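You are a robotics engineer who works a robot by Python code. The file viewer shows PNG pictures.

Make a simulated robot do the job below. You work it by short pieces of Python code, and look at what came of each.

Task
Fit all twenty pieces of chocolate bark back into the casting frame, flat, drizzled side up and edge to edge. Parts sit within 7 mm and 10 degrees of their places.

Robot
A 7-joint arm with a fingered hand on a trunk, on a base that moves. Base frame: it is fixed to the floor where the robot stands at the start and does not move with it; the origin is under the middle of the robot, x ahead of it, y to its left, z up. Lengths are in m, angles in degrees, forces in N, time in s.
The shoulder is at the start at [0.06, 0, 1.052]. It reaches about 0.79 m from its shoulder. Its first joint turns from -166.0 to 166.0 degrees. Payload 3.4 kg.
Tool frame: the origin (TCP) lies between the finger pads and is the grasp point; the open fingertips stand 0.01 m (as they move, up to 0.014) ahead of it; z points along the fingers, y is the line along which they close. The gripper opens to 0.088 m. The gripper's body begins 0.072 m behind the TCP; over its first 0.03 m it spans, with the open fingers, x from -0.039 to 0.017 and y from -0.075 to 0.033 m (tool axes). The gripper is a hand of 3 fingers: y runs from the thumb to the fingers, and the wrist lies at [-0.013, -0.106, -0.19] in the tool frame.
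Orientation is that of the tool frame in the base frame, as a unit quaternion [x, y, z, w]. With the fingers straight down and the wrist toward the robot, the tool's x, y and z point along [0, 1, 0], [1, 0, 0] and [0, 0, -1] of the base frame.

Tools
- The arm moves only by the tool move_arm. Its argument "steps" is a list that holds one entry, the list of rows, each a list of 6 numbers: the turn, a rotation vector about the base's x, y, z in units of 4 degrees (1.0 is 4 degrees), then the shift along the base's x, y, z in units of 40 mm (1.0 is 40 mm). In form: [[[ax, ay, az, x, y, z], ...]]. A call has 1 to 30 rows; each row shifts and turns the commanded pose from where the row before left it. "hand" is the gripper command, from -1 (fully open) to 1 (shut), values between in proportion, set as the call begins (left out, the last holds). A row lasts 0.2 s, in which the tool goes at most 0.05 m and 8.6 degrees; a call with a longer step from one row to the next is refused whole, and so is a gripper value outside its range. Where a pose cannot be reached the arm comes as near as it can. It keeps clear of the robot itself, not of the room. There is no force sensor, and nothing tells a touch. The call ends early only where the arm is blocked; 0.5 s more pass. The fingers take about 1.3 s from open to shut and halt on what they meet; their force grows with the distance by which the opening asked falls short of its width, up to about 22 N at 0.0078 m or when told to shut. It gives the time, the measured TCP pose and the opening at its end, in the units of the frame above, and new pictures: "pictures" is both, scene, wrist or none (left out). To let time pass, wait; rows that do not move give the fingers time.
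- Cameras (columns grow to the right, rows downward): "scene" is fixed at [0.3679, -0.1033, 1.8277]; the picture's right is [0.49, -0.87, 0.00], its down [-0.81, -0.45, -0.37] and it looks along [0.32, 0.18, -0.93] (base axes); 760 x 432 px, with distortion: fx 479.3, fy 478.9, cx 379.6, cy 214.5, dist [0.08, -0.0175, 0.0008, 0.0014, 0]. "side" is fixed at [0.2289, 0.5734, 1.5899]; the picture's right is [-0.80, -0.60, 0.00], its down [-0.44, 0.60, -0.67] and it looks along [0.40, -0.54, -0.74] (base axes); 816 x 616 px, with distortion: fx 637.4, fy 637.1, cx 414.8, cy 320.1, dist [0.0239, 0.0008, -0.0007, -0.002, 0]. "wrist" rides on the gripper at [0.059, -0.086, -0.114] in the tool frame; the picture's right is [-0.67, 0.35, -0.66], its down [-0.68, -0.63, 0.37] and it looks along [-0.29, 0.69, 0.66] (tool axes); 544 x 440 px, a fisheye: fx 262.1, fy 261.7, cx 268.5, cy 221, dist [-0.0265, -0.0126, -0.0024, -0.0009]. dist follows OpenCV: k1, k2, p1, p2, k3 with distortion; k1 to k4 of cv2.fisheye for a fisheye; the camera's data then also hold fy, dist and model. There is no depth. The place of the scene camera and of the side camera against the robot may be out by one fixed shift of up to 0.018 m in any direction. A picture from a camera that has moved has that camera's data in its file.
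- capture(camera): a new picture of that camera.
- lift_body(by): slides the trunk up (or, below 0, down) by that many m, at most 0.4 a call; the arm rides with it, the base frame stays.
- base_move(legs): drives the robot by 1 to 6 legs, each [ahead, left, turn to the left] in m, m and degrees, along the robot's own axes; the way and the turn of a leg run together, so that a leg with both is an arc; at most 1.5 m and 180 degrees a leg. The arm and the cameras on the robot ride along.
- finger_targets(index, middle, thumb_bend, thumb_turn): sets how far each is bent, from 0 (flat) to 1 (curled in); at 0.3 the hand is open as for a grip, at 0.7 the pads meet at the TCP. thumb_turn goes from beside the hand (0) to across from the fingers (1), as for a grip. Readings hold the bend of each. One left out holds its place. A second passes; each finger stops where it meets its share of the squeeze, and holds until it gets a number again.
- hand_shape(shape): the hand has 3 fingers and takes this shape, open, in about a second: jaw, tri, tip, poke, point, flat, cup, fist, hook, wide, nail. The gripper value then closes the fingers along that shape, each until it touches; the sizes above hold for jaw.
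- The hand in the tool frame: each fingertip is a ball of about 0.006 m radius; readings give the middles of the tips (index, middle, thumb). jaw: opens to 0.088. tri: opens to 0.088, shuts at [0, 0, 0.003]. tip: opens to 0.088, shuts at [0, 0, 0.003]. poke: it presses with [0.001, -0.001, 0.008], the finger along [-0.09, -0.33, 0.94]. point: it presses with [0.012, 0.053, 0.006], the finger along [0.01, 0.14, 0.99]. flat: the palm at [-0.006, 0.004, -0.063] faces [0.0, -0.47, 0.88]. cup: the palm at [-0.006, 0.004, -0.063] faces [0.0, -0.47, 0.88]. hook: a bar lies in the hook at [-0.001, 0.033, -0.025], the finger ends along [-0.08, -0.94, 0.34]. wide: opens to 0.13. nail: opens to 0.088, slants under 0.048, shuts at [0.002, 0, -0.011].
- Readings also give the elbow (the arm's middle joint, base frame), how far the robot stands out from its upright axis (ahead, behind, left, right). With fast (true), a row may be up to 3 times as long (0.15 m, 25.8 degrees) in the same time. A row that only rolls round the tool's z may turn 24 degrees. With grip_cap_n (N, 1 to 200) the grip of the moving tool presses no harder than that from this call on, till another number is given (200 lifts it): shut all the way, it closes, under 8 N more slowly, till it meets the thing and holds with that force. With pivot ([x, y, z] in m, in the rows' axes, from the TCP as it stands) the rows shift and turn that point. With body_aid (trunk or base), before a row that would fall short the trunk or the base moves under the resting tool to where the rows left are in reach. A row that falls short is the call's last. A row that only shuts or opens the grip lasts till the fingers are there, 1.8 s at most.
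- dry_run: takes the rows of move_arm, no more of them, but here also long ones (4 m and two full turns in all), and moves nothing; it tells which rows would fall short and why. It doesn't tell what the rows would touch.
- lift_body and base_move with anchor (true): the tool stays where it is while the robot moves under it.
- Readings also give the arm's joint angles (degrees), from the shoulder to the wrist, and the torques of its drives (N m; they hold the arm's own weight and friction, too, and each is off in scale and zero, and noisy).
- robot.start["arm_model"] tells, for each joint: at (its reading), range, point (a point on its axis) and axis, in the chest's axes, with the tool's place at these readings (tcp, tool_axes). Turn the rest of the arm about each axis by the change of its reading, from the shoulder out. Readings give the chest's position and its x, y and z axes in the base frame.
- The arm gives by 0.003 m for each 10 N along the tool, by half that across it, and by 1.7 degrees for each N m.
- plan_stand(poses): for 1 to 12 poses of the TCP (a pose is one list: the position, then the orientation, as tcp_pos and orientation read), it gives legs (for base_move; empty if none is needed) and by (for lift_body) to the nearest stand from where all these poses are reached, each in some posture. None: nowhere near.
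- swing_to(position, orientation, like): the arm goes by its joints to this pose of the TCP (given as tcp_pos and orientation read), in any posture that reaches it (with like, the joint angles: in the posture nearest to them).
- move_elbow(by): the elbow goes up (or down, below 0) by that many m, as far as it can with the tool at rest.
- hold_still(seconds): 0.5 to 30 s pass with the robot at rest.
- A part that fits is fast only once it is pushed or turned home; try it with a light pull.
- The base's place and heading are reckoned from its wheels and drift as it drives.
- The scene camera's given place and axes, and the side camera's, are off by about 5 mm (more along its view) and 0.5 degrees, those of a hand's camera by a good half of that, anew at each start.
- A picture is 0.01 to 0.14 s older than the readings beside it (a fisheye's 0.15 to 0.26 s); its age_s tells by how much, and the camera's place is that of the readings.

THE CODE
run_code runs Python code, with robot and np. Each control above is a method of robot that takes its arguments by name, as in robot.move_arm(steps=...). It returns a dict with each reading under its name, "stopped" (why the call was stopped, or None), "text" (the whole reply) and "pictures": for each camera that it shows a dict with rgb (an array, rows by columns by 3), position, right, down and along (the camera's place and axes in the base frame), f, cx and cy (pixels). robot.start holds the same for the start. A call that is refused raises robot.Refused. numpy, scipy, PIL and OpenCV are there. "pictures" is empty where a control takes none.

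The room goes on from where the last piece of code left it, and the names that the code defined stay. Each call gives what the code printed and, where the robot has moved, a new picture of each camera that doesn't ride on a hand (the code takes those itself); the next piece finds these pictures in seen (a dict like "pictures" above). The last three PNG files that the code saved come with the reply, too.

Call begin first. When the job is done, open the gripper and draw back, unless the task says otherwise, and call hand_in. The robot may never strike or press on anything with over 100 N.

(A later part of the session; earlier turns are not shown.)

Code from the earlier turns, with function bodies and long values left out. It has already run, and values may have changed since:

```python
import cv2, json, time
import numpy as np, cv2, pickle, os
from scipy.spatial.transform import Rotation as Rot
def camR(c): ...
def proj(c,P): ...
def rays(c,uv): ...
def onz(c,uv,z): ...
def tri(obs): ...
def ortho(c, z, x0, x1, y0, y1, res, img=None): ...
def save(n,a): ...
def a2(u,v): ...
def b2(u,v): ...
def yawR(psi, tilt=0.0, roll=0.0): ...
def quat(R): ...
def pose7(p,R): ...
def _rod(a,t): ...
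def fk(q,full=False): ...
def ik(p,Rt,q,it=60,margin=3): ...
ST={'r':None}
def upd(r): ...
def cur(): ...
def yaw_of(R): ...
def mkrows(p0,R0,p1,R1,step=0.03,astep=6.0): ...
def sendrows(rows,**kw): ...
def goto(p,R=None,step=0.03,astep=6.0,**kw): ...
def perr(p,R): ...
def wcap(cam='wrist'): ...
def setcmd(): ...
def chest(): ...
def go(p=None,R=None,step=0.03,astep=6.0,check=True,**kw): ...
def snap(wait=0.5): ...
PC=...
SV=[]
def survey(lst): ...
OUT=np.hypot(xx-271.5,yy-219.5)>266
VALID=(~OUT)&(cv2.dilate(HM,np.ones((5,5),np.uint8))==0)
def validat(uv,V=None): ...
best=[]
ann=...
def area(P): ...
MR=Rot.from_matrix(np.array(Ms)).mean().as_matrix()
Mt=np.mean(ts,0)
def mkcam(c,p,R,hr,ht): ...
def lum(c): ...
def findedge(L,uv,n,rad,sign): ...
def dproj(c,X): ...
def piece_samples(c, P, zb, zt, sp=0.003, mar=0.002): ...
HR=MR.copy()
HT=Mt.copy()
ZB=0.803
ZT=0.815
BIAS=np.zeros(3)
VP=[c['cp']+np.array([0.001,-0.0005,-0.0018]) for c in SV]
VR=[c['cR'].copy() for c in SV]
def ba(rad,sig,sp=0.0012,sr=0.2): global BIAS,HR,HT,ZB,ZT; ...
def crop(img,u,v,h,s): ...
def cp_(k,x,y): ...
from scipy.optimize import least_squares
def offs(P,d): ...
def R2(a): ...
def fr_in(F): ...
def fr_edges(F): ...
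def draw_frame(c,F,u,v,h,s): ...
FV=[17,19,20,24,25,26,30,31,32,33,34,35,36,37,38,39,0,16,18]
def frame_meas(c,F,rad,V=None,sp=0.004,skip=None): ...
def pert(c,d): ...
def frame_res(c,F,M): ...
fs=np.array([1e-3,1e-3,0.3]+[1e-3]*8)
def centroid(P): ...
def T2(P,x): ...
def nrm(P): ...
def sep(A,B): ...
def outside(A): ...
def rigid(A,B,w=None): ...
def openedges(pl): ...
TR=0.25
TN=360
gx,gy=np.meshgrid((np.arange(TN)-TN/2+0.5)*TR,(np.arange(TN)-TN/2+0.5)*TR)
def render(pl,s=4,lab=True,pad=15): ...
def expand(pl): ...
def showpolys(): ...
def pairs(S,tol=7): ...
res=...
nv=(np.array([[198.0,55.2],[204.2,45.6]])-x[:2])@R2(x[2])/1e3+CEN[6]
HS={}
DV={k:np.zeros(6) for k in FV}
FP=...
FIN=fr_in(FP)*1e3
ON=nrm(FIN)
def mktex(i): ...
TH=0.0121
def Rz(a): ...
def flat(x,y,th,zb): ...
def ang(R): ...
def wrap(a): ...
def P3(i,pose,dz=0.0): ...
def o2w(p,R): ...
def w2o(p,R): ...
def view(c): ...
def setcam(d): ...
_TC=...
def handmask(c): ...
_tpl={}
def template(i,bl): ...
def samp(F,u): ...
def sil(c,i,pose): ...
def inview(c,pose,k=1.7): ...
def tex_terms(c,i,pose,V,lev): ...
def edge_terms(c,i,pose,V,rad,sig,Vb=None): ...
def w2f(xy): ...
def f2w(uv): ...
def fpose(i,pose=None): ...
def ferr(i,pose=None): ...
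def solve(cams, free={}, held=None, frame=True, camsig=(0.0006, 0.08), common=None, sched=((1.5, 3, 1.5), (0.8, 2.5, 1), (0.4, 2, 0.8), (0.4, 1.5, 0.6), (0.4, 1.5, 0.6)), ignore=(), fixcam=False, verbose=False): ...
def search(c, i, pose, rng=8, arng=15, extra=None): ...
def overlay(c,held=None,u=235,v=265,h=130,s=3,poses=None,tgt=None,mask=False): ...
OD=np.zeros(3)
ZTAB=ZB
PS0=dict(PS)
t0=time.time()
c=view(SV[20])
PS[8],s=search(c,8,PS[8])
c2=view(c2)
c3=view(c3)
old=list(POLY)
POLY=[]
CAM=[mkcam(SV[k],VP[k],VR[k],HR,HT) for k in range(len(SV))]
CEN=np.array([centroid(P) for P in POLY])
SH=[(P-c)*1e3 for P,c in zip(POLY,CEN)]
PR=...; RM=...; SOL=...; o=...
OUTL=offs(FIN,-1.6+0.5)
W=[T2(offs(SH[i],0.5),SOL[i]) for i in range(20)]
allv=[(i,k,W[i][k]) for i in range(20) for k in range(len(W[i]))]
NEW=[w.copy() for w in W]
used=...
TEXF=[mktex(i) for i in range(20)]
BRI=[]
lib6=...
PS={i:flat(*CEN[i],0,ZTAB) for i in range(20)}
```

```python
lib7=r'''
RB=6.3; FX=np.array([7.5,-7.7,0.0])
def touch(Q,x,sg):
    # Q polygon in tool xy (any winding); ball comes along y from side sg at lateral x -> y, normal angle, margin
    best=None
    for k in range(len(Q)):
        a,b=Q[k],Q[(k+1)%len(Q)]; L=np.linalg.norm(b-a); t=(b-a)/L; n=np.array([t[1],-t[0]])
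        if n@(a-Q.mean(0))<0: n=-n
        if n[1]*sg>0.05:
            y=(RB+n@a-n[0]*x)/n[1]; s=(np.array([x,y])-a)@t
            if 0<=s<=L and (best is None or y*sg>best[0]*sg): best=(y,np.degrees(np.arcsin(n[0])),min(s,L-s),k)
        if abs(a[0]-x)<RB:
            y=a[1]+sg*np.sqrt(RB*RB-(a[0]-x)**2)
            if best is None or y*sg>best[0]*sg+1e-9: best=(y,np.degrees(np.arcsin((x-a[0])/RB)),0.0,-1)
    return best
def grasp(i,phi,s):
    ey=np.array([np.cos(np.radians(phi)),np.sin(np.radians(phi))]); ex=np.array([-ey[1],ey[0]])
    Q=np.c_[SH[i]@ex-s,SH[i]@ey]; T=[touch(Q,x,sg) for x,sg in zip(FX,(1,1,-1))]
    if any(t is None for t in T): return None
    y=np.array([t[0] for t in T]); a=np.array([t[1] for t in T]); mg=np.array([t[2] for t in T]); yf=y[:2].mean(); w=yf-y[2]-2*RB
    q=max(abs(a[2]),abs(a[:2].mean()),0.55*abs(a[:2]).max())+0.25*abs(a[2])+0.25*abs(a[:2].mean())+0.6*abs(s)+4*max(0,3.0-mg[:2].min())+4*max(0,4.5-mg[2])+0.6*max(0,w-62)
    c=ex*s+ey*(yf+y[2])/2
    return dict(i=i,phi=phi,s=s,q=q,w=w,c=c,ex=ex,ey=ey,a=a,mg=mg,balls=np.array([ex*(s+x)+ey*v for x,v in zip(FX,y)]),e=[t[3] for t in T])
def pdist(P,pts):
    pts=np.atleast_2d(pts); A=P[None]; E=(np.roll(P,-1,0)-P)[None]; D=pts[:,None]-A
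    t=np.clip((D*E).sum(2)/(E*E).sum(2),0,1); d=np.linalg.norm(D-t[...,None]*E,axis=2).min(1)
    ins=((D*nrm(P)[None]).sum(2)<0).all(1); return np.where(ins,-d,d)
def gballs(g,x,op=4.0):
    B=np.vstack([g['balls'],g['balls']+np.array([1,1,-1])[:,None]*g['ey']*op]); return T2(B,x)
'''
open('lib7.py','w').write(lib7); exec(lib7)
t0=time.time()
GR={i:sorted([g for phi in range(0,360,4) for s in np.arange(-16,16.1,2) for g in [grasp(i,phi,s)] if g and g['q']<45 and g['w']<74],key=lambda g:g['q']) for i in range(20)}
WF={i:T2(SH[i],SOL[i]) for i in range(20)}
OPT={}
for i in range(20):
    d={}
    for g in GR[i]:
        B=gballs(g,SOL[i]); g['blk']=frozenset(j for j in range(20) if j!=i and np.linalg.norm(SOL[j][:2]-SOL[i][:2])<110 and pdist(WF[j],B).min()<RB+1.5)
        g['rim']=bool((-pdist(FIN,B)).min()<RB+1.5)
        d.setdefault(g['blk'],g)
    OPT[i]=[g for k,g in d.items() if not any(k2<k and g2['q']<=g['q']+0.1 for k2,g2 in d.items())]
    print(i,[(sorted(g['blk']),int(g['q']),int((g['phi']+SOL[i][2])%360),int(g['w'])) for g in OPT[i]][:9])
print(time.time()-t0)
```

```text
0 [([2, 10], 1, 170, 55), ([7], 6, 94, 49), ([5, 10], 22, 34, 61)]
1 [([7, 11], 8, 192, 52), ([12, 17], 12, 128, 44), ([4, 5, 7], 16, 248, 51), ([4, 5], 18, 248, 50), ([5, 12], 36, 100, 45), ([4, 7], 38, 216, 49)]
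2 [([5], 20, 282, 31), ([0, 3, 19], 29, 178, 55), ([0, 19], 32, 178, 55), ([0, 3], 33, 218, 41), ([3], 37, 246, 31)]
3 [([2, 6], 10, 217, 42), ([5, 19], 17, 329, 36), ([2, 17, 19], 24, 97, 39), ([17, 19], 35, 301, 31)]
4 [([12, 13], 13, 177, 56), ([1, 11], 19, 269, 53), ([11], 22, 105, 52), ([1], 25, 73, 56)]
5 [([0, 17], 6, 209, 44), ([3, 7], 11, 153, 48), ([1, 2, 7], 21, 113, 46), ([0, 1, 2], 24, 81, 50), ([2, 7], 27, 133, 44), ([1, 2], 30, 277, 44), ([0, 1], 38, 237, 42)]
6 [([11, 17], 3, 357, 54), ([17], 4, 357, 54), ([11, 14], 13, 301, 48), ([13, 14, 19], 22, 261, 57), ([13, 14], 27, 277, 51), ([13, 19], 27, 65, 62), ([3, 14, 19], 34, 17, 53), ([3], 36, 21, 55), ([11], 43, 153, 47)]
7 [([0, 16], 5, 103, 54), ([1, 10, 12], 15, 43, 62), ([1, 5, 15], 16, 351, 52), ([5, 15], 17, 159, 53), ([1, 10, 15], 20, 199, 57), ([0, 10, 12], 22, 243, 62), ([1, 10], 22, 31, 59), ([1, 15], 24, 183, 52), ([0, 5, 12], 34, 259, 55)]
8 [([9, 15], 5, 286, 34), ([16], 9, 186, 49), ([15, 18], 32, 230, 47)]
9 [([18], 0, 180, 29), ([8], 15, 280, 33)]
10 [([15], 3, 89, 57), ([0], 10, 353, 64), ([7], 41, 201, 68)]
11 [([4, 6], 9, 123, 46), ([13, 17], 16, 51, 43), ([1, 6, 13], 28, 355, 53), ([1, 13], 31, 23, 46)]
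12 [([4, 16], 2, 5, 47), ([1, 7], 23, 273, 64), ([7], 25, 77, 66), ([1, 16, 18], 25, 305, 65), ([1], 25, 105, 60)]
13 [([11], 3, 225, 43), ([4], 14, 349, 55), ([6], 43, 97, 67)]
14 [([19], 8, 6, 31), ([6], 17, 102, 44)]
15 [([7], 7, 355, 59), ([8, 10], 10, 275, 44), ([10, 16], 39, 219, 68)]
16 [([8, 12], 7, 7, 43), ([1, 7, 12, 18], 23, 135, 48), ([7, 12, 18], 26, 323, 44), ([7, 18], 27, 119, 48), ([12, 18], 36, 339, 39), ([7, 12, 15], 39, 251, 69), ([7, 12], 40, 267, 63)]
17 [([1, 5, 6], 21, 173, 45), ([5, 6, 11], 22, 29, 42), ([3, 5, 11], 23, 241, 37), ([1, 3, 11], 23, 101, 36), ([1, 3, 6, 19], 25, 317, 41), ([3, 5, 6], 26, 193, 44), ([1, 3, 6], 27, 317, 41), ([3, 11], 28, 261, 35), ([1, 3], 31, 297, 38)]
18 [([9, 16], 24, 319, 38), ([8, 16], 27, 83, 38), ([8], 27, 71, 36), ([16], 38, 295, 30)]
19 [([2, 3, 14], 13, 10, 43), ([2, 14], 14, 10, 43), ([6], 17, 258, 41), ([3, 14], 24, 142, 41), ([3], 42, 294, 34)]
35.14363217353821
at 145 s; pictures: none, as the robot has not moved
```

```python
NB={i:{} for i in range(20)}
for i,e,j,f in PR: NB[i][j]=nrm(WF[i])[e]
RIMN={i:[ON[f] for ii,e,f in RM if ii==i] for i in range(20)}
dirs=np.c_[np.cos(np.radians(np.arange(0,360,3))),np.sin(np.radians(np.arange(0,360,3)))]
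def freedom(i,S,rim=True):
    ns=[n for j,n in NB[i].items() if j in S]+(RIMN[i] if rim else [])
    if not ns: return 1,np.zeros(2)
    v=(-dirs@np.array(ns).T).min(1); k=v.argmax(); return v[k],dirs[k]
def pcost(i,S):
    fr,_=freedom(i,S); fr2,_=freedom(i,S,False)
    slot=(0 if fr>0.3 else 4 if fr2>0.3 else 10)
    b=None
    for g in OPT[i]:
        c=max(g['q'],10)**2/40-2.5+(1 if g['rim'] else 0)+slot
        if g['blk']&S: c+=10 if fr>0.3 else 22
        if b is None or c<b[0]: b=(c,g)
    return b
idx=np.arange(1<<20); CT=[]
for i in range(20):
    rel=sorted(set(NB[i])|set().union(*[g['blk'] for g in OPT[i]])); tab=np.array([pcost(i,{j for b,j in enumerate(rel) if m>>b&1})[0] for m in range(1<<len(rel))],np.float32)
    CT.append(tab[sum(((idx>>j)&1)<<b for b,j in enumerate(rel))])
pc_=np.array([bin(x).count('1') for x in range(1<<10)]); pop=pc_[idx&1023]+pc_[idx>>10]
V=np.full(1<<20,1e9,np.float32); V[-1]=0
for n in range(19,-1,-1):
    s=idx[pop==n]
    for i in range(20):
        t=s[(s>>i)&1==0]; V[t]=np.minimum(V[t],CT[i][t]+V[t|(1<<i)])
S=set(); m=0; print(V[0])
while len(S)<20:
    op=sorted((round(float(CT[i][m]+V[m|1<<i]),2),-len(set(NB[i])&S),SOL[i][0],i) for i in range(20) if i not in S); i=op[0][3]; c,g=pcost(i,S)
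    print(i,'cost %.1f q %.0f'%(c,g['q']),'dir',int((g['phi']+SOL[i][2])%360),'blocked',sorted(g['blk']&S),'rim',g['rim'],'free %.2f'%freedom(i,S)[0],'nb',sorted(set(NB[i])&S),'ties',[o[3] for o in op[1:] if o[0]<op[0][0]+0.1])
    S.add(i); m|=1<<i
```

```text
181.29828
9 cost 1.0 q 1 dir 180 blocked [] rim True free 0.71 nb [] ties [14]
18 cost 16.8 q 27 dir 83 blocked [] rim True free 0.70 nb [9] ties [14]
8 cost 1.0 q 10 dir 186 blocked [] rim True free 0.47 nb [9, 18] ties [14]
16 cost 10.0 q 8 dir 7 blocked [8] rim False free 0.63 nb [8, 18] ties [14]
12 cost 10.0 q 3 dir 5 blocked [16] rim False free 0.67 nb [16] ties [14]
4 cost 7.9 q 19 dir 269 blocked [] rim True free 0.65 nb [12] ties [14]
1 cost 0.0 q 8 dir 192 blocked [] rim False free 0.84 nb [4, 12] ties [14]
14 cost 1.0 q 9 dir 6 blocked [] rim True free 0.71 nb [] ties []
19 cost 6.2 q 18 dir 258 blocked [] rim True free 0.63 nb [14] ties []
6 cost 1.0 q 3 dir 357 blocked [] rim True free 0.56 nb [14, 19] ties []
17 cost 10.9 q 23 dir 241 blocked [] rim False free 0.32 nb [1, 6] ties [13]
3 cost 10.3 q 11 dir 217 blocked [6] rim False free 0.37 nb [6, 17, 19] ties [13]
2 cost 9.1 q 21 dir 282 blocked [] rim True free 0.38 nb [3, 19] ties [13]
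5 cost 10.0 q 6 dir 209 blocked [17] rim False free 0.30 nb [1, 2, 3, 17] ties [13]
0 cost 1.0 q 7 dir 94 blocked [] rim True free 0.45 nb [2, 5] ties [13]
13 cost 5.0 q 4 dir 225 blocked [] rim True free -0.69 nb [4, 6] ties [10]
11 cost 32.0 q 10 dir 123 blocked [4, 6] rim False free -0.70 nb [1, 4, 6, 13, 17] ties [10]
10 cost 5.0 q 3 dir 89 blocked [] rim True free 0.06 nb [0] ties []
15 cost 11.0 q 7 dir 355 blocked [] rim True free -0.34 nb [8, 10, 16] ties []
7 cost 32.0 q 6 dir 103 blocked [0, 16] rim False free -0.84 nb [0, 1, 5, 10, 12, 15, 16] ties []
at 145 s; pictures: none, as the robot has not moved
```

```python
lib8=r'''
CB=np.array([0.0013,-0.0001,-0.0018]); CBR=np.zeros(3); HELD=None; LAST={}
def hv(w): return float(np.clip(1-w/44.0,-1,1))
def exr(v): return Rot.from_rotvec(v).as_matrix()
def goW(p,R=None,**kw):
    R=tool_cmd()[1] if R is None else R
    po,Ro=w2o(p,R); return go(po-CB,exr(-CBR)@Ro,**kw)
def tool_cmd(): return o2w(ST['cp']+CB,exr(CBR)@ST['cR'])
def rel(d=(0,0,0),dyaw=0,**kw):
    p,R=tool_cmd(); return goW(p+np.array(d,float),Rz(dyaw)@R,**kw)
def hand(w=None,cap=None,wait=0.5,shut=False):
    kw={} if cap is None else dict(grip_cap_n=cap)
    r=upd(robot.move_arm(steps=[[[0]*6]],hand=1 if shut else hv(w),**kw))
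    if wait: r=upd(robot.hold_still(seconds=wait))
    return r
LOOSE=(0.003,5,0.00005,0.05)
def look(free={},heldsig=None,gain=1.0,wait=0.5,**kw):
    global CB,CBR,HELD
    c=view(snap(wait)); h=None if HELD is None else (HELD[0],HELD[1],heldsig or (0.0005,1,0.0003,1))
    o=solve([c],free=free,held=h,**kw)
    for i in free:
        if i in o['pos']: PS[i]=o['pos'][i]
    if h is not None: HELD=(HELD[0],o['held'])
    po,Ro=w2o(c['p'],c['R']); CB=CB+gain*(po-ST['cp']-CB); CBR=CBR+gain*(Rot.from_matrix(Ro@ST['cR'].T).as_rotvec()-CBR)
    LAST['c']=c; LAST['o']=o; return c,o
def pstr(p): return '[%.1f %.1f %.1f | yaw %.1f tilt %.1f]'%(*(p[0]*1e3),ang(p[1]),np.degrees(np.arccos(min(1,abs(p[1][2,2])))))
def heldW(c=None):
    c=c or LAST['c']; return (c['p']+c['R']@HELD[1][0],c['R']@HELD[1][1])
def gpose(g,hg=0.0085,pose=None):
    p,R=PS[g['i']] if pose is None else pose
    th=ang(R); return np.r_[p[:2]+R2(th)@g['c']/1e3,p[2]-TH+hg+0.003],yawR(g['phi']+th)
def turn_to(yaw,p=None,**kw):
    # unwrapped yaw, kept in ST['yaw']; splits long turns
    p0,R0=tool_cmd(); y0=ST['yaw']+wrap(yaw_of(R0)-ST['yaw']); p=p0 if p is None else np.array(p,float); n=max(1,int(np.ceil(abs(yaw-y0)/120)))
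    for k in range(1,n+1):
        goW(p0+(p-p0)*k/n,yawR(y0+(yaw-y0)*k/n),**kw); ST['yaw']=y0+(yaw-y0)*k/n
'''
open('lib8.py','w').write(lib8); exec(lib8); ST['yaw']=0
def gfind(i,dirf,tol=10,frame=True):
    return [g for g in GR[i] if abs(wrap(g['phi']+(SOL[i][2] if frame else ang(PS[i][1]))-dirf))<tol][0]
g=gfind(9,0); print({k:np.round(v,1) for k,v in g.items() if k in('phi','s','q','w','a','mg')})
upd(robot.hand_shape(shape='tri')); hand(g['w']+16,cap=5)
p,R=gpose(g); turn_to(wrap(yaw_of(R)),p+[0,0,0.03])
c,o=look({9:LOOSE}); print(pstr(PS[9]),CEN[9],o['info'],(CB*1e3).round(1))
p,R=gpose(g); goW(p+[0,0,0.012],R); c,o=look({9:LOOSE}); print(((c['p']-p)*1e3).round(1),pstr(PS[9]))
goW(p,R,step=0.006); c,o=look({9:LOOSE}); print(((c['p']-p)*1e3).round(1),pstr(PS[9]),o['info'])
save('a.png',overlay(c,u=255,v=265,h=90,s=4))
```

```text
{'phi': np.int64(32), 's': np.float64(0.0), 'q': np.float64(0.9), 'w': np.float64(29.4), 'a': array([0.2, 0.2, 0.7]), 'mg': array([ 9.3,  3.4, 17.2])}
[697.2 -40.2 813.1 | yaw 0.1 tilt 0.0] [ 0.69718139 -0.04020238] {7: [(0.92, 0.93)], 8: [(0.98, 1.0)], 9: [(1.0, 0.85)], 10: [(0.96, 1.0)], 12: [(0.94, 0.99)], 13: [(0.97, 1.0)], 'fr': [(194, 0.3)]} [ 2.8 -2.1 -1.9]
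[-0.3 -0.5 10.8] [697.1 -40.2 813.1 | yaw 0.1 tilt 0.0]
[0.  0.2 0.7] [697.1 -40.0 813.1 | yaw 0.2 tilt 0.0] {8: [(0.98, 1.0)], 9: [(0.99, 0.79)], 10: [(0.96, 1.0)], 12: [(0.93, 0.93)], 13: [(0.96, 0.92)], 'fr': [(169, 0.31)]}
at 155 s; pictures: scene, side, a.png
```

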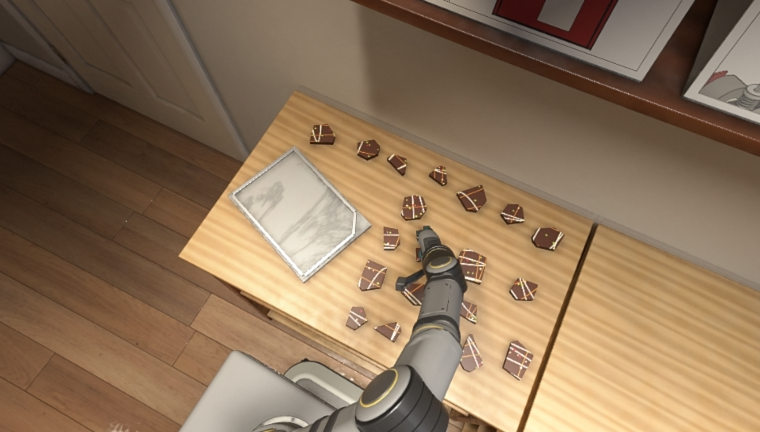

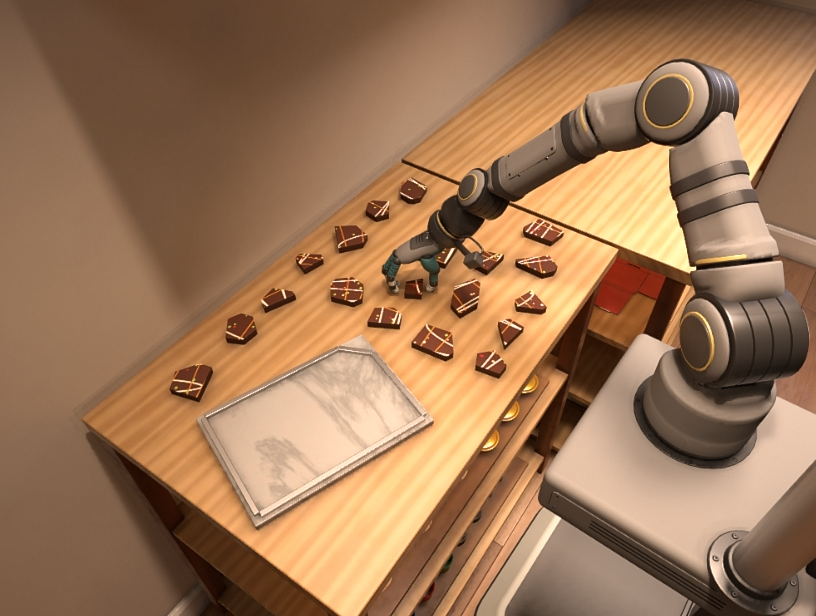

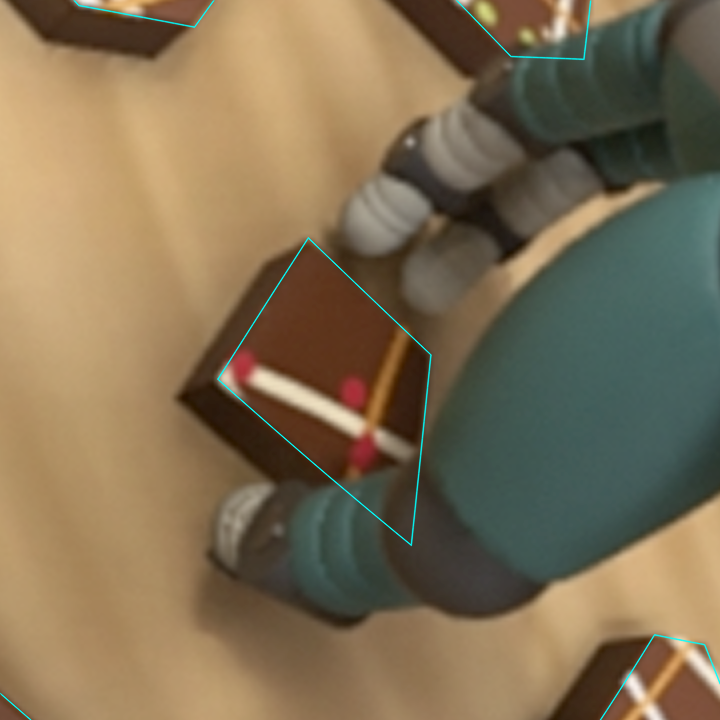

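```python
def intool(c,pose): return (c['R'].T@(pose[0]-c['p']),c['R'].T@pose[1])
def hstr(): p,R=HELD[1]; return 'in-hand '+str((p*1e3).round(1))+' n '+str(np.degrees(R[:2,2]).round(1))+' yaw %.1f'%np.degrees(np.arctan2(R[1,0],R[0,0]))
HELD=(9,intool(c,PS[9])); print(hstr())
r=hand(shut=True,cap=5); print(r['opening'],(np.array(r['fingertips'])*1e3).round(1).tolist(),r['time_s'])
c,o=look(heldsig=(0.002,5,0.0007,2)); print(hstr(),pstr(heldW()),o['info'][9],(o['sdh']*[1e3,1e3,1e3,57,57,57]).round(2)); i1=overlay(c,HELD,u=255,v=265,h=80,s=4)
rel([0,0,0.025],step=0.008); c,o=look(heldsig=(0.002,5,0.001,2)); print(hstr(),pstr(heldW()),o['info'][9],(o['sdh']*[1e3,1e3,1e3,57,57,57]).round(2),ST['r']['opening'])
save('a.png',np.hstack([i1,overlay(c,HELD,u=255,v=265,h=80,s=4)]))
```

```text
in-hand [ 0.1 -0.9  0.1] n [-0.2  0.1] yaw 122.1
0.026 [[8.1, 18.2, 2.6], [-7.7, 17.9, 2.2], [-0.1, -20.3, 1.6]] 156.7
in-hand [-0.  -0.6 -0.2] n [-1.1  0.9] yaw 121.3 [697.5 -39.9 813.3 | yaw 1.0 tilt 1.2] [(0.99, 0.47)] [0.25 0.38 0.54 1.22 0.94 0.61]
in-hand [ 0.  -0.5 -0.2] n [-1.3  0.8] yaw 121.3 [696.4 -39.5 839.3 | yaw 1.0 tilt 1.3] [(0.99, 0.46)] [0.31 0.48 0.66 1.4  0.99 0.63] 0.026
at 159 s; pictures: scene, side, a.png
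```

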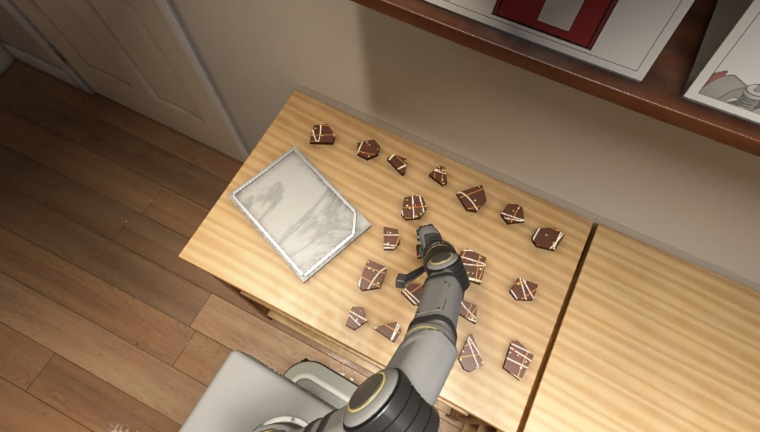

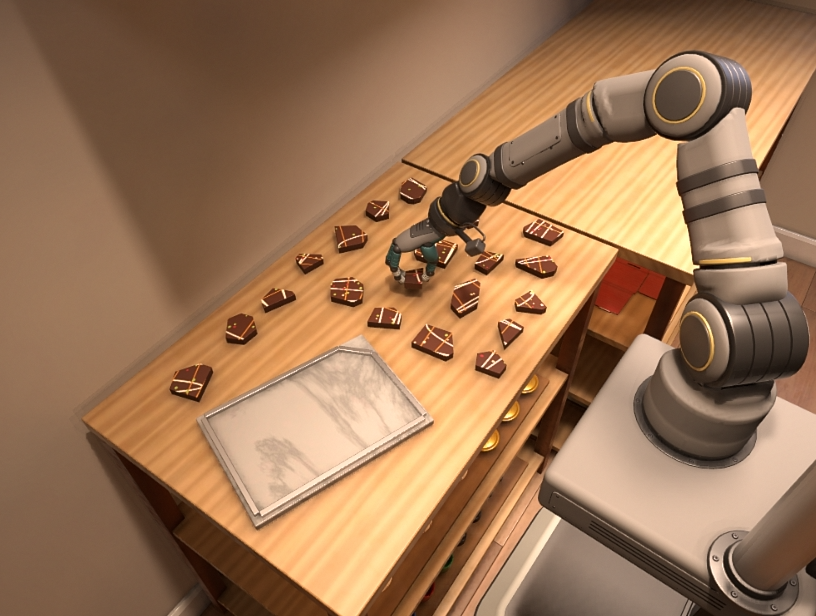

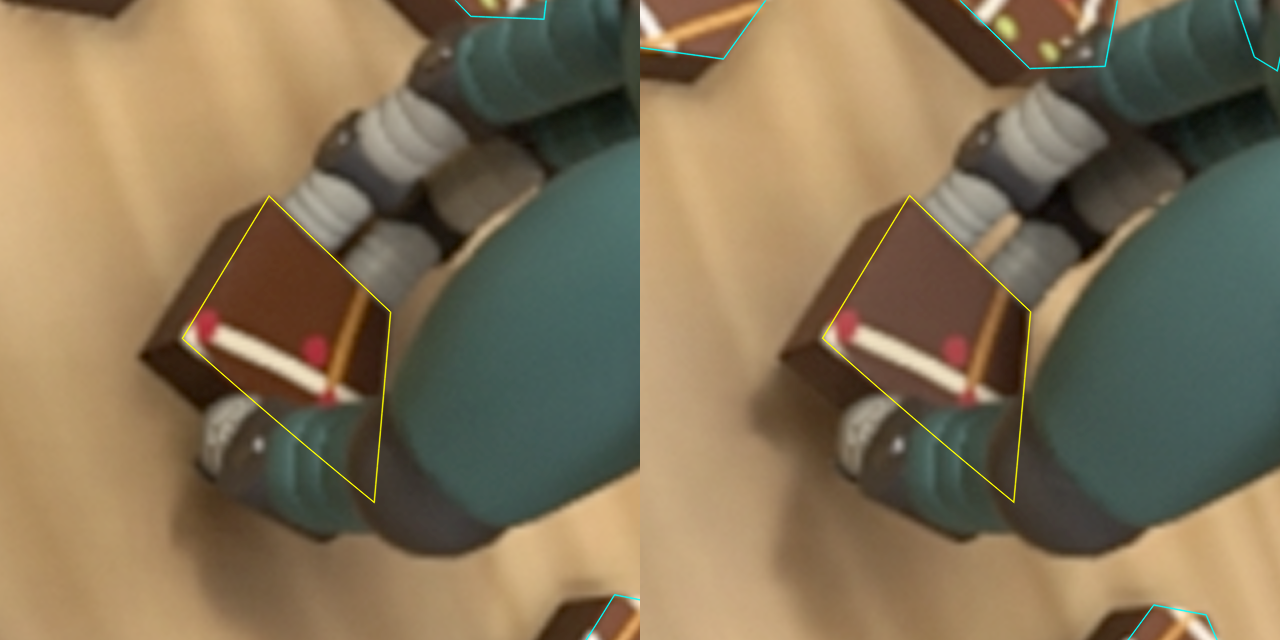

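```python
lib9=r'''
def intool(c,pose): return (c['R'].T@(pose[0]-c['p']),c['R'].T@pose[1])
def hstr(): p,R=HELD[1]; return 'in-hand '+str((p*1e3).round(1))+' n '+str(np.degrees(R[:2,2]).round(1))+' yaw %.1f'%np.degrees(np.arctan2(R[1,0],R[0,0]))
def tool_for(tp,h=0.0,level=True):
    hp,hR=HELD[1]; R=tp[1]@hR.T
    if not level: R=yawR(yaw_of(R))
    return tp[0]+[0,0,h]-R@hp,R
def dpose(a,b): return np.r_[(a[0]-b[0])*1e3,wrap(ang(a[1])-ang(b[1]))]
def servo_held(tp,h,tol=0.45,n=4,level=False,free={},step=0.006,vb=False):
    for k in range(n):
        goW(*tool_for(tp,h,level),step=step,check=(k==0)); c,o=look(free)
        e=dpose(heldW(),(tp[0]+[0,0,h],tp[1]))
        if vb: print('  servo',e.round(2))
        if np.linalg.norm(e[:2])<tol and abs(e[2])<max(0.6,tol) and abs(e[3])<0.7+tol: break
    return e
def grab(g,hg=0.0085,extra=14,cap=5,hover=0.014):
    global HELD
    i=g['i']; hand(g['w']+extra,wait=0)
    p,R=gpose(g,hg); goW(p+[0,0,hover],R); c,o=look({i:LOOSE})
    if o['info'][i][0][0]<0.8: raise RuntimeError('piece not seen well %s'%o['info'][i])
    p,R=gpose(g,hg)
    for k in range(3):
        goW(p,R,step=0.006); c,o=look({i:LOOSE}); e=(c['p']-p)*1e3
        if np.linalg.norm(e[:2])<1.0 and abs(e[2])<0.7: break
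    before=PS[i]; HELD=(i,intool(c,PS[i]))
    r=hand(shut=True,cap=cap); c,o=look(heldsig=(0.002,5,0.0005,1.5))
    print('grab',i,'err',e.round(1),'open %.1f of %.1f'%(r['opening']*1e3,g['w']),'moved',dpose(heldW(),before).round(1),hstr(),o['info'][i])
    if o['info'][i][0][0]<0.85 or abs(r['opening']*1e3-g['w']+3)>6: raise RuntimeError('odd grasp')
    ST['g']=g
def letgo(zb,extra=8,tilt=False):
    global HELD
    i=HELD[0]; a=heldW(); hand(ST['g']['w']+extra); HELD=None
    PS[i]=flat(a[0][0],a[0][1],ang(a[1]),zb); c,o=look({i:(0.003,5,0.003,8) if tilt else LOOSE})
    d=dpose(PS[i],a); print('letgo',i,'shift (tool xy)',(c['R'].T@np.r_[d[:2],0])[:2].round(1),'dz %.1f dyaw %.1f'%(d[2],d[3]),o['info'][i],pstr(PS[i]))
'''
open('lib9.py','w').write(lib9); exec(lib9); ST['g']=g
tp=flat(0.675,-0.04,-90,ZTAB)
p,R=tool_for(tp,0.025,False); turn_to(-58,p); look()
print(servo_held(tp,0.001,vb=True)); letgo(ZTAB)
for h in (0.0045,0.009,0.009):
    grab(g,hover=0.0); print(servo_held(tp,h,vb=True).round(1)); letgo(ZTAB)
rel([0,0,0.03])
```

```text
servo [-0.03  0.13 -0.17  0.29]
[-0.02941835  0.13074611 -0.16573856  0.28924834]
letgo 9 shift (tool xy) [0.1 0.2] dz -0.8 dyaw -2.6 [(0.99, 0.71)] [675.2 -40.0 813.1 | yaw -92.3 tilt 0.0]
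grab 9 err [ 0.1  0.2 -0.1] open 24.2 of 29.4 moved [-0.6 -2.   0.   0.7] in-hand [-0.8  0.4 -0.7] n [-0.1  0.7] yaw 120.9 [(0.98, 0.42)]
  servo [ 0.36 -0.3  -0.45  0.4 ]
  servo [-0.42  0.52  0.77  0.22]
  servo [-0.29  0.03 -0.75  0.07]
  servo [-0.31  0.76  0.02  0.14]
[-0.3  0.8  0.   0.1]
letgo 9 shift (tool xy) [ 0.9 -0.3] dz -4.5 dyaw 0.9 [(1.0, 0.77)] [675.3 -38.5 813.1 | yaw -88.9 tilt 0.0]
grab 9 err [-0.2  0.4 -0.1] open 23.8 of 29.4 moved [ 0.7 -0.9 -0.1  1.2] in-hand [-0.1  0.3 -0.7] n [-0.2  0.3] yaw 120.6 [(0.99, 0.44)]
  servo [-0.37  0.21  0.21  0.4 ]
[-0.4  0.2  0.2  0.4]
letgo 9 shift (tool xy) [1.3 0.1] dz -9.2 dyaw -0.6 [(1.0, 0.81)] [675.7 -39.2 813.1 | yaw -90.2 tilt 0.0]
grab 9 err [0.3 0.3 0.5] open 23.1 of 29.4 moved [ 0.3 -1.3 -0.  -0. ] in-hand [-1.   0.5 -0.1] n [-0.5  0.8] yaw 121.8 [(0.98, 0.44)]
  servo [ 0.66  0.32 -0.03  0.1 ]
  servo [-0.31  0.57 -0.54  0.02]
  servo [-0.44 -0.88  0.28  0.71]
  servo [ 0.34  0.2  -0.37  0.19]
[ 0.3  0.2 -0.4  0.2]
letgo 9 shift (tool xy) [ 0.3 -0.2] dz -8.6 dyaw 0.2 [(1.0, 0.77)] [675.5 -39.5 813.1 | yaw -89.6 tilt 0.0]
at 202 s; pictures: scene, side
```

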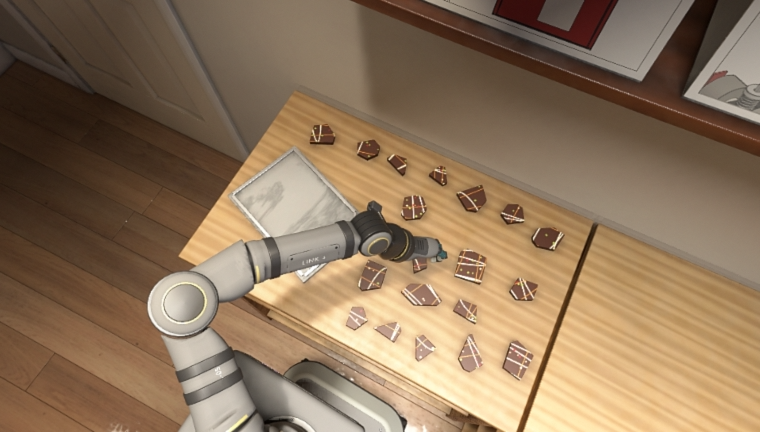

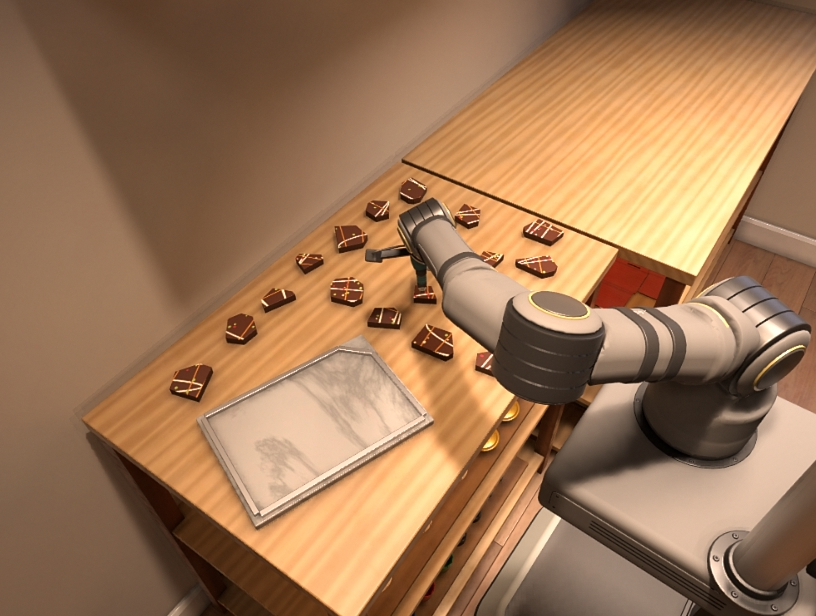

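```python
tt=np.array([[a,b] for a in np.arange(-2.5,2.51,0.125) for b in np.arange(-2.5,2.51,0.125) if a*a+b*b<=6.3])
def mingap(i,S):
    ns=[(n,1.0) for j,n in NB[i].items() if j in S]+[(n,1.6) for n in RIMN[i]]
    if not ns: return 5
    return np.min([gp-tt@n for n,gp in ns],0).max()
def pcost(i,S):
    slot=8*max(0,2.3-mingap(i,S))**2; b=None
    for g in OPT[i]:
        c=max(g['q'],10)**2/40-2.5+(1 if g['rim'] else 0)+slot
        if g['blk']&S: c+=4+0.5*slot
        if b is None or c<b[0]: b=(c,g)
    return b
CT=[]
for i in range(20):
    rl=sorted(set(NB[i])|set().union(*[g['blk'] for g in OPT[i]])); tab=np.array([pcost(i,{j for b,j in enumerate(rl) if m>>b&1})[0] for m in range(1<<len(rl))],np.float32)
    CT.append(tab[sum(((idx>>j)&1)<<b for b,j in enumerate(rl))])
V=np.full(1<<20,1e9,np.float32); V[-1]=0
for n in range(19,-1,-1):
    s=idx[pop==n]
    for i in range(20):
        t=s[(s>>i)&1==0]; V[t]=np.minimum(V[t],CT[i][t]+V[t|(1<<i)])
def showorder(first):
    S=set(); m=0; tot=0
    while len(S)<20:
        op=sorted((round(float(CT[i][m]+V[m|1<<i]),2),-len(set(NB[i])&S),SOL[i][0],i) for i in range(20) if i not in S); i=op[0][3] if len(S)>=len(first) else first[len(S)]; c,g=pcost(i,S); tot+=c
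        print(i,'c %.1f q %.0f'%(c,g['q']),'dir',int((g['phi']+SOL[i][2])%360),'blk',sorted(g['blk']&S),'rim',int(g['rim']),'gap %.2f'%mingap(i,S),'nb',sorted(set(NB[i])&S))
        S.add(i); m|=1<<i
    print('total',tot)
print(V[0],[round(float(CT[i][0]+V[1<<i]),1) for i in range(20)]); showorder([9])
print(ST['r']['elbow'],ST['r']['joint angles'])
```

```text
151.99516 [167.8, 163.4, 166.2, 162.5, 158.5, 173.4, 168.3, 193.3, 160.5, 152.0, 158.1, 166.0, 160.5, 155.4, 153.3, 161.5, 169.7, 165.2, 160.4, 160.7]
9 c 1.0 q 1 dir 180 blk [] rim 1 gap 3.35 nb []
18 c 16.8 q 27 dir 83 blk [] rim 1 gap 2.98 nb [9]
8 c 1.0 q 10 dir 186 blk [] rim 1 gap 2.44 nb [9, 18]
16 c 4.0 q 8 dir 7 blk [8] rim 0 gap 2.83 nb [8, 18]
15 c 1.0 q 7 dir 355 blk [] rim 1 gap 2.35 nb [8, 16]
12 c 4.0 q 3 dir 5 blk [16] rim 0 gap 2.91 nb [16]
4 c 6.1 q 14 dir 177 blk [12] rim 0 gap 2.85 nb [12]
13 c 6.4 q 4 dir 225 blk [] rim 1 gap 1.48 nb [4]
11 c 4.0 q 10 dir 123 blk [4] rim 0 gap 2.88 nb [4, 13]
1 c 4.0 q 8 dir 192 blk [11] rim 0 gap 2.28 nb [4, 11, 12]
6 c 1.0 q 4 dir 357 blk [] rim 1 gap 2.31 nb [11, 13]
17 c 15.9 q 21 dir 173 blk [1, 6] rim 0 gap 1.79 nb [1, 6, 11]
14 c 8.6 q 9 dir 6 blk [] rim 1 gap 1.33 nb [6]
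19 c 10.9 q 13 dir 10 blk [14] rim 1 gap 1.72 nb [6, 14]
3 c 6.0 q 11 dir 217 blk [6] rim 0 gap 1.92 nb [6, 17, 19]
2 c 9.2 q 21 dir 282 blk [] rim 1 gap 2.23 nb [3, 19]
5 c 8.0 q 6 dir 209 blk [17] rim 0 gap 1.72 nb [1, 2, 3, 17]
0 c 1.0 q 7 dir 94 blk [] rim 1 gap 2.40 nb [2, 5]
7 c 24.3 q 6 dir 103 blk [0, 16] rim 0 gap 1.00 nb [0, 1, 5, 12, 15, 16]
10 c 18.9 q 3 dir 89 blk [15] rim 1 gap 1.23 nb [0, 7, 15]
total 151.99515929412252
[0.3594, 0.2075, 1.134] [-63.5, 70.2, -75.8, 107.7, 54.8, 37.7, 31.5]
at 202 s; pictures: none, as the robot has not moved
```

```python
showorder([9,18,8,16,15,10,7])
showorder([9,18,8,16,15,10,7,0,12,1,5,2,4,17,3,19,11,14,6,13])
```

```text
9 c 1.0 q 1 dir 180 blk [] rim 1 gap 3.35 nb []
18 c 16.8 q 27 dir 83 blk [] rim 1 gap 2.98 nb [9]
8 c 1.0 q 10 dir 186 blk [] rim 1 gap 2.44 nb [9, 18]
16 c 4.0 q 8 dir 7 blk [8] rim 0 gap 2.83 nb [8, 18]
15 c 1.0 q 7 dir 355 blk [] rim 1 gap 2.35 nb [8, 16]
10 c 8.6 q 10 dir 353 blk [] rim 1 gap 1.34 nb [15]
7 c 4.0 q 6 dir 103 blk [16] rim 0 gap 2.26 nb [10, 15, 16]
0 c 12.2 q 2 dir 170 blk [10] rim 0 gap 1.48 nb [7, 10]
12 c 7.3 q 3 dir 5 blk [16] rim 0 gap 1.77 nb [7, 16]
2 c 9.1 q 21 dir 282 blk [] rim 1 gap 2.85 nb [0]
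5 c 9.6 q 6 dir 209 blk [0] rim 0 gap 1.62 nb [0, 2, 7]
1 c 6.3 q 8 dir 192 blk [7] rim 0 gap 1.86 nb [5, 7, 12]
4 c 8.1 q 14 dir 177 blk [12] rim 0 gap 1.89 nb [1, 12]
13 c 6.4 q 4 dir 225 blk [] rim 1 gap 1.48 nb [4]
11 c 8.3 q 10 dir 123 blk [4] rim 0 gap 1.70 nb [1, 4, 13]
17 c 16.2 q 21 dir 173 blk [1, 5] rim 0 gap 1.76 nb [1, 5, 11]
3 c 4.9 q 11 dir 217 blk [2] rim 0 gap 2.08 nb [2, 5, 17]
19 c 6.2 q 18 dir 258 blk [] rim 1 gap 2.35 nb [2, 3]
14 c 11.8 q 18 dir 102 blk [] rim 1 gap 1.48 nb [19]
6 c 25.3 q 3 dir 357 blk [11, 17] rim 1 gap 1.00 nb [3, 11, 13, 14, 17, 19]
total 168.1111859317526
9 c 1.0 q 1 dir 180 blk [] rim 1 gap 3.35 nb []
18 c 16.8 q 27 dir 83 blk [] rim 1 gap 2.98 nb [9]
8 c 1.0 q 10 dir 186 blk [] rim 1 gap 2.44 nb [9, 18]
16 c 4.0 q 8 dir 7 blk [8] rim 0 gap 2.83 nb [8, 18]
15 c 1.0 q 7 dir 355 blk [] rim 1 gap 2.35 nb [8, 16]
10 c 8.6 q 10 dir 353 blk [] rim 1 gap 1.34 nb [15]
7 c 4.0 q 6 dir 103 blk [16] rim 0 gap 2.26 nb [10, 15, 16]
0 c 12.2 q 2 dir 170 blk [10] rim 0 gap 1.48 nb [7, 10]
12 c 7.3 q 3 dir 5 blk [16] rim 0 gap 1.77 nb [7, 16]
1 c 4.0 q 8 dir 192 blk [7] rim 0 gap 2.91 nb [7, 12]
5 c 5.8 q 6 dir 209 blk [0] rim 0 gap 1.92 nb [0, 1, 7]
2 c 15.7 q 21 dir 282 blk [5] rim 1 gap 1.83 nb [0, 5]
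4 c 8.1 q 14 dir 177 blk [12] rim 0 gap 1.89 nb [1, 12]
17 c 12.8 q 21 dir 173 blk [1, 5] rim 0 gap 2.98 nb [1, 5]
3 c 4.9 q 11 dir 217 blk [2] rim 0 gap 2.08 nb [2, 5, 17]
19 c 6.2 q 18 dir 258 blk [] rim 1 gap 2.35 nb [2, 3]
11 c 4.3 q 10 dir 123 blk [4] rim 0 gap 2.13 nb [1, 4, 17]
14 c 11.8 q 18 dir 102 blk [] rim 1 gap 1.48 nb [19]
6 c 23.6 q 3 dir 357 blk [11, 17] rim 1 gap 1.05 nb [3, 11, 14, 17, 19]
13 c 19.3 q 4 dir 225 blk [11] rim 1 gap 1.21 nb [4, 6, 11]
total 172.4022276216023
at 202 s; pictures: none, as the robot has not moved
```

```python
lib10=r'''
def baseW():
    x,y,h=ST['r']['robot x, y, heading']; ch=chest(); ax=np.array(ST['r']['chest axes'])
    p,_=o2w(np.array([(x+ch[0])/2,(y+ch[1])/2,0]),np.eye(3)); return np.array([p[0],p[1],h+OD[2]])
def reloc(ref=None):
    global OD,CB,CBR
    raw=snap(); c=view(raw); hm=None
    if HELD is not None:
        hm=np.zeros((440,544),np.uint8); cv2.fillConvexPoly(hm,sil(c,HELD[0],heldW(c)),1); hm=cv2.dilate(hm,np.ones((7,7),np.uint8))
    cand=[]
    for i in range(20):
        if (HELD is None or i!=HELD[0]) and inview(c,PS[i],2.2):
            u=proj(c,P3(i,PS[i])); f=validat(u,(c['hm']==0)&(True if hm is None else hm==0)).mean()
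            if f>0.7: cand.append((cv2.contourArea(u.astype(np.float32))*f,i))
    sh=[]
    for _,i in sorted(cand)[::-1][:3]:
        p,s=search(c,i,PS[i],rng=16,arng=3,extra=hm)
        if s>0.7: sh.append(PS[i][0][:2]-p[0][:2])
    if sh: OD=OD+np.r_[np.median(sh,0),0]
    for k in range(2):
        c=view(raw); h=None if HELD is None else (HELD[0],HELD[1],(0.0005,1,0.0003,1))
        o=solve([c],held=h,common=(0.004,1.0))
        dth=ang(c['R']@c['R0'].T); Q=Rz(OD[2]+dth); po=Rz(-OD[2])@(c['p0']-np.r_[OD[:2],0]); OD=np.r_[(c['p']-Q@po)[:2],OD[2]+dth]
    po,Ro=w2o(c['p'],c['R']); CB=po-ST['cp']; CBR=Rot.from_matrix(Ro@ST['cR'].T).as_rotvec(); LAST['c']=c; LAST['o']=o
    print('reloc',np.round(np.array(sh)*1e3,1).tolist(),'OD',(OD*[1e3,1e3,1]).round(2),'base',baseW().round(3),'dz %.1f'%((c['p']-c['p0'])[2]*1e3),'sd',(o['sdc'][:3]*1e3).round(2),{k:v[0][0] for k,v in o['info'].items()})
    if len(o['info'])<2 and not ('fr' in o['info'] and o['info']['fr'][0][1]<0.4): print('WEAK reloc')
def base_to(y,x=0.165,rl=True):
    global CB,CBR
    assert cur()[0][2]>0.85
    b=baseW(); d=R2(-b[2])@np.array([x-b[0],y-b[1]])
    r=upd(robot.base_move(legs=[[float(d[0]),float(d[1]),float(-b[2]) if abs(b[2])>0.7 else 0.0]]))
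    if r['stopped']: print(r['text']); raise RuntimeError('base stopped')
    upd(robot.hold_still(seconds=0.5)); setcmd(); CB=np.zeros(3); CBR=np.zeros(3)
    if rl: reloc()
def wristof(p,yaw): return np.asarray(p)[:2]+(yawR(yaw)@np.array([-0.013,-0.106,-0.19]))[:2]
def yrange(p,yaw,bx=0.165,R=0.553):
    w=wristof(p,yaw); dx=w[0]-bx-0.0608
    if dx>R: return None
    h=np.sqrt(R*R-dx*dx); return (round(w[1]-h,3),round(w[1]+h,3))
def tgt(i,off=(0,0,0)):
    x=SOL[i]+np.array(off,float); return flat(*f2w(x[:2]),x[2]+FP[2],FP[9])
def elbow_up():
    if ST['r']['elbow'][2]<1.15:
        try: upd(robot.move_elbow(by=0.1))
        except robot.Refused as e: print('elbow',e)
'''
open('lib10.py','w').write(lib10); exec(lib10)
g=gfind(9,180); p,R=gpose(g); print(yaw_of(R),yrange(p,yaw_of(R)))
p2,R2_=gpose(g,pose=tgt(9)); print(yaw_of(R2_),yrange(p2,yaw_of(R2_)))
rel([0,0,0.02]); turn_to(yaw_of(R),p+[0,0,0.045]); print(ST['r']['elbow'],ST['r']['joint angles'])
grab(g); rel([0,0,0.055],step=0.012)
turn_to(yaw_of(R2_),[0.66,0.02,0.87]); look()
base_to(0.18); print(ST['r']['elbow'],ST['r']['joint angles'])
save('a.png',overlay(LAST['c'],HELD,u=200,v=220,h=200,s=2))
```

```text
122.38091496114336 (np.float64(-0.317), np.float64(0.071))
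72.07647904083814 (np.float64(0.012), np.float64(0.46))
[0.4567, -0.0528, 1.1536] [11.8, 59.9, -2.5, 55.8, 27.0, 92.7, -142.0]
Traceback (most recent call last):
  File "code35", line 52, in <module>
    grab(g); rel([0,0,0.055],step=0.012)
    ~~~~^^^
RuntimeError: piece not seen well [(0.6, 0.86)]
at 212 s; pictures: scene, side
```

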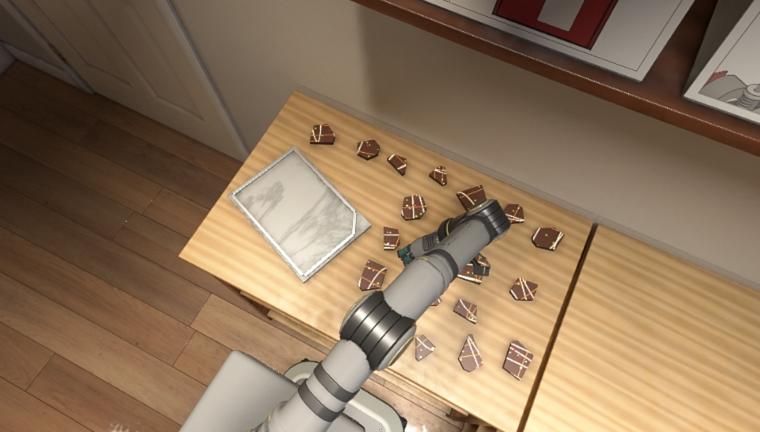

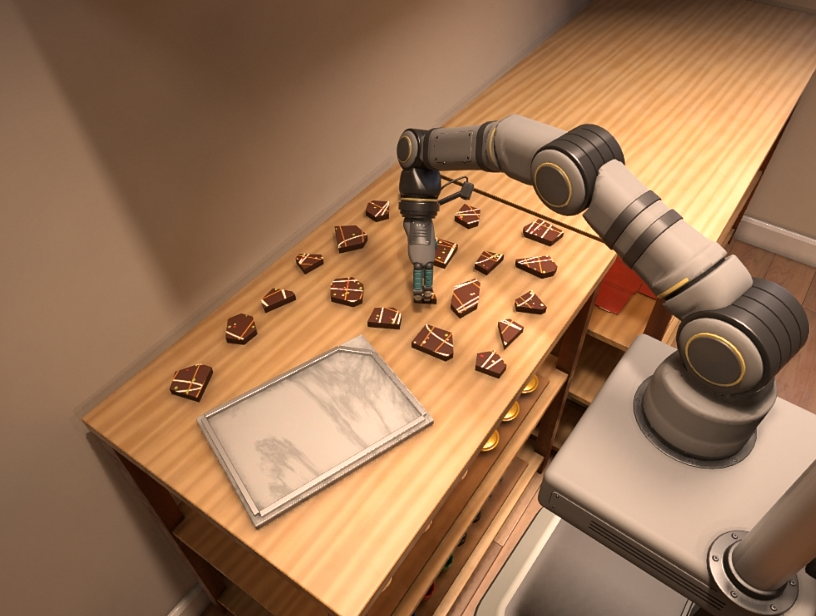

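```python
c=LAST['c']; print(LAST['o']['info'],pstr(PS[9]),((c['p']-c['p0'])*1e3).round(1),(CB*1e3).round(1))
save('a.png',overlay(c,None,u=200,v=250,h=170,s=3))
```

```text
{7: [(0.86, 1.0)], 9: [(0.6, 0.86)], 10: [(0.98, 0.73)], 12: [(0.71, 0.98)], 13: [(0.86, 1.0)], 14: [(0.91, 0.52)], 18: [(0.93, 1.0)], 19: [(0.81, 1.0)]} [675.8 -39.8 813.1 | yaw -89.6 tilt 0.0] [ 0.8 -0.9 -1.1] [ 5.8 -3.  -0.6]
at 212 s; pictures: a.png
```

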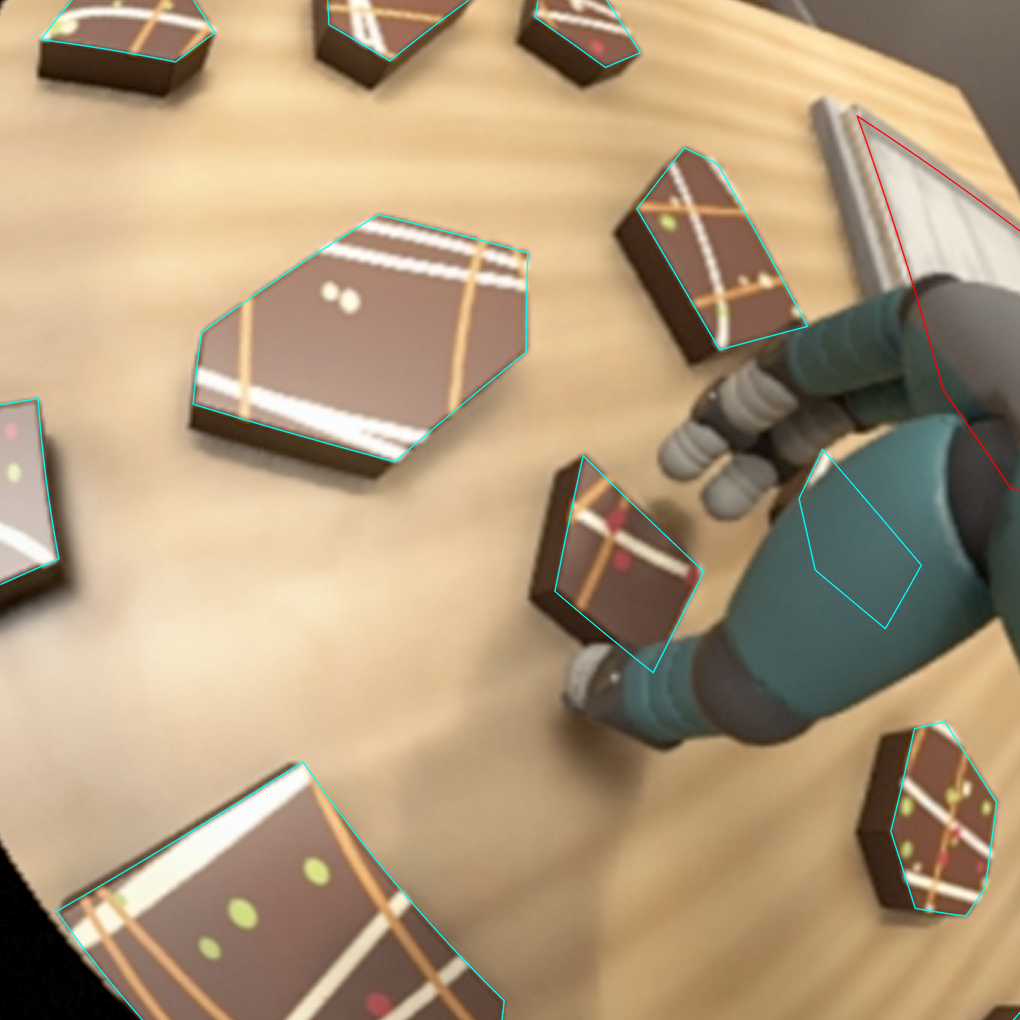

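```python
from scipy.ndimage import distance_transform_edt
def pviews(i,cams):
    out=[]; m=np.zeros((TN,TN),np.uint8); cv2.fillPoly(m,[np.round(offs(SH[i],-1.5)/TR+TN/2-0.5).astype(np.int32)],1); m=m>0
    X=np.c_[CEN[i,0]+gx[m]/1e3,CEN[i,1]+gy[m]/1e3,np.full(m.sum(),ZT)][::7]
    for k,c in enumerate(cams):
        uv=proj(c,np.c_[POLY[i],np.full(len(POLY[i]),ZT)])
        if inview(c,(X[0],None),1.3) and validat(uv).all() and validat(proj(c,X)).all(): out.append((cv2.contourArea(uv.astype(np.float32)),k))
    return sorted(out)[::-1],X
for dz in (0,0.0004,0.0008,0.0012,0.0016):
    cs=[]
    for i in range(20):
        vs,X=pviews(i,CAM); S_=[samp(cv2.GaussianBlur(CAM[k]['rgb'].astype(np.float32),(0,0),0.7),proj(CAM[k],X+[0,0,dz]))[:,1] for a,k in vs if a>0.4*vs[0][0]]
        if len(S_)>1: C=np.corrcoef(S_); cs.append(C[np.triu_indices(len(C),1)].mean())
    print(dz,np.mean(cs).round(4),np.round(cs,2))
save('a.png',np.hstack([crop(LAST['c']['rgb'],u,v,35,9) for u,v in [(150,190),(237,268)]]))
```

```text
0 0.935 [0.98 0.95 0.98 0.97 0.98 0.98 0.99 0.94 0.96 0.95 0.88 0.93 0.68 0.95
 0.93 0.85 0.96 0.97 0.93]
0.0004 0.9413 [0.99 0.96 0.99 0.98 0.98 0.98 0.99 0.95 0.97 0.96 0.91 0.93 0.69 0.95
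 0.94 0.85 0.96 0.98 0.93]
0.0008 0.9403 [0.99 0.96 0.99 0.97 0.98 0.98 0.99 0.95 0.96 0.96 0.92 0.93 0.68 0.95
 0.94 0.84 0.96 0.98 0.93]
0.0012 0.932 [0.98 0.95 0.98 0.97 0.98 0.98 0.99 0.94 0.94 0.95 0.93 0.93 0.67 0.93
 0.92 0.83 0.96 0.97 0.93]
0.0016 0.9166 [0.96 0.93 0.96 0.96 0.97 0.98 0.99 0.91 0.91 0.92 0.92 0.91 0.64 0.9
 0.89 0.82 0.96 0.96 0.92]
at 212 s; pictures: a.png
```

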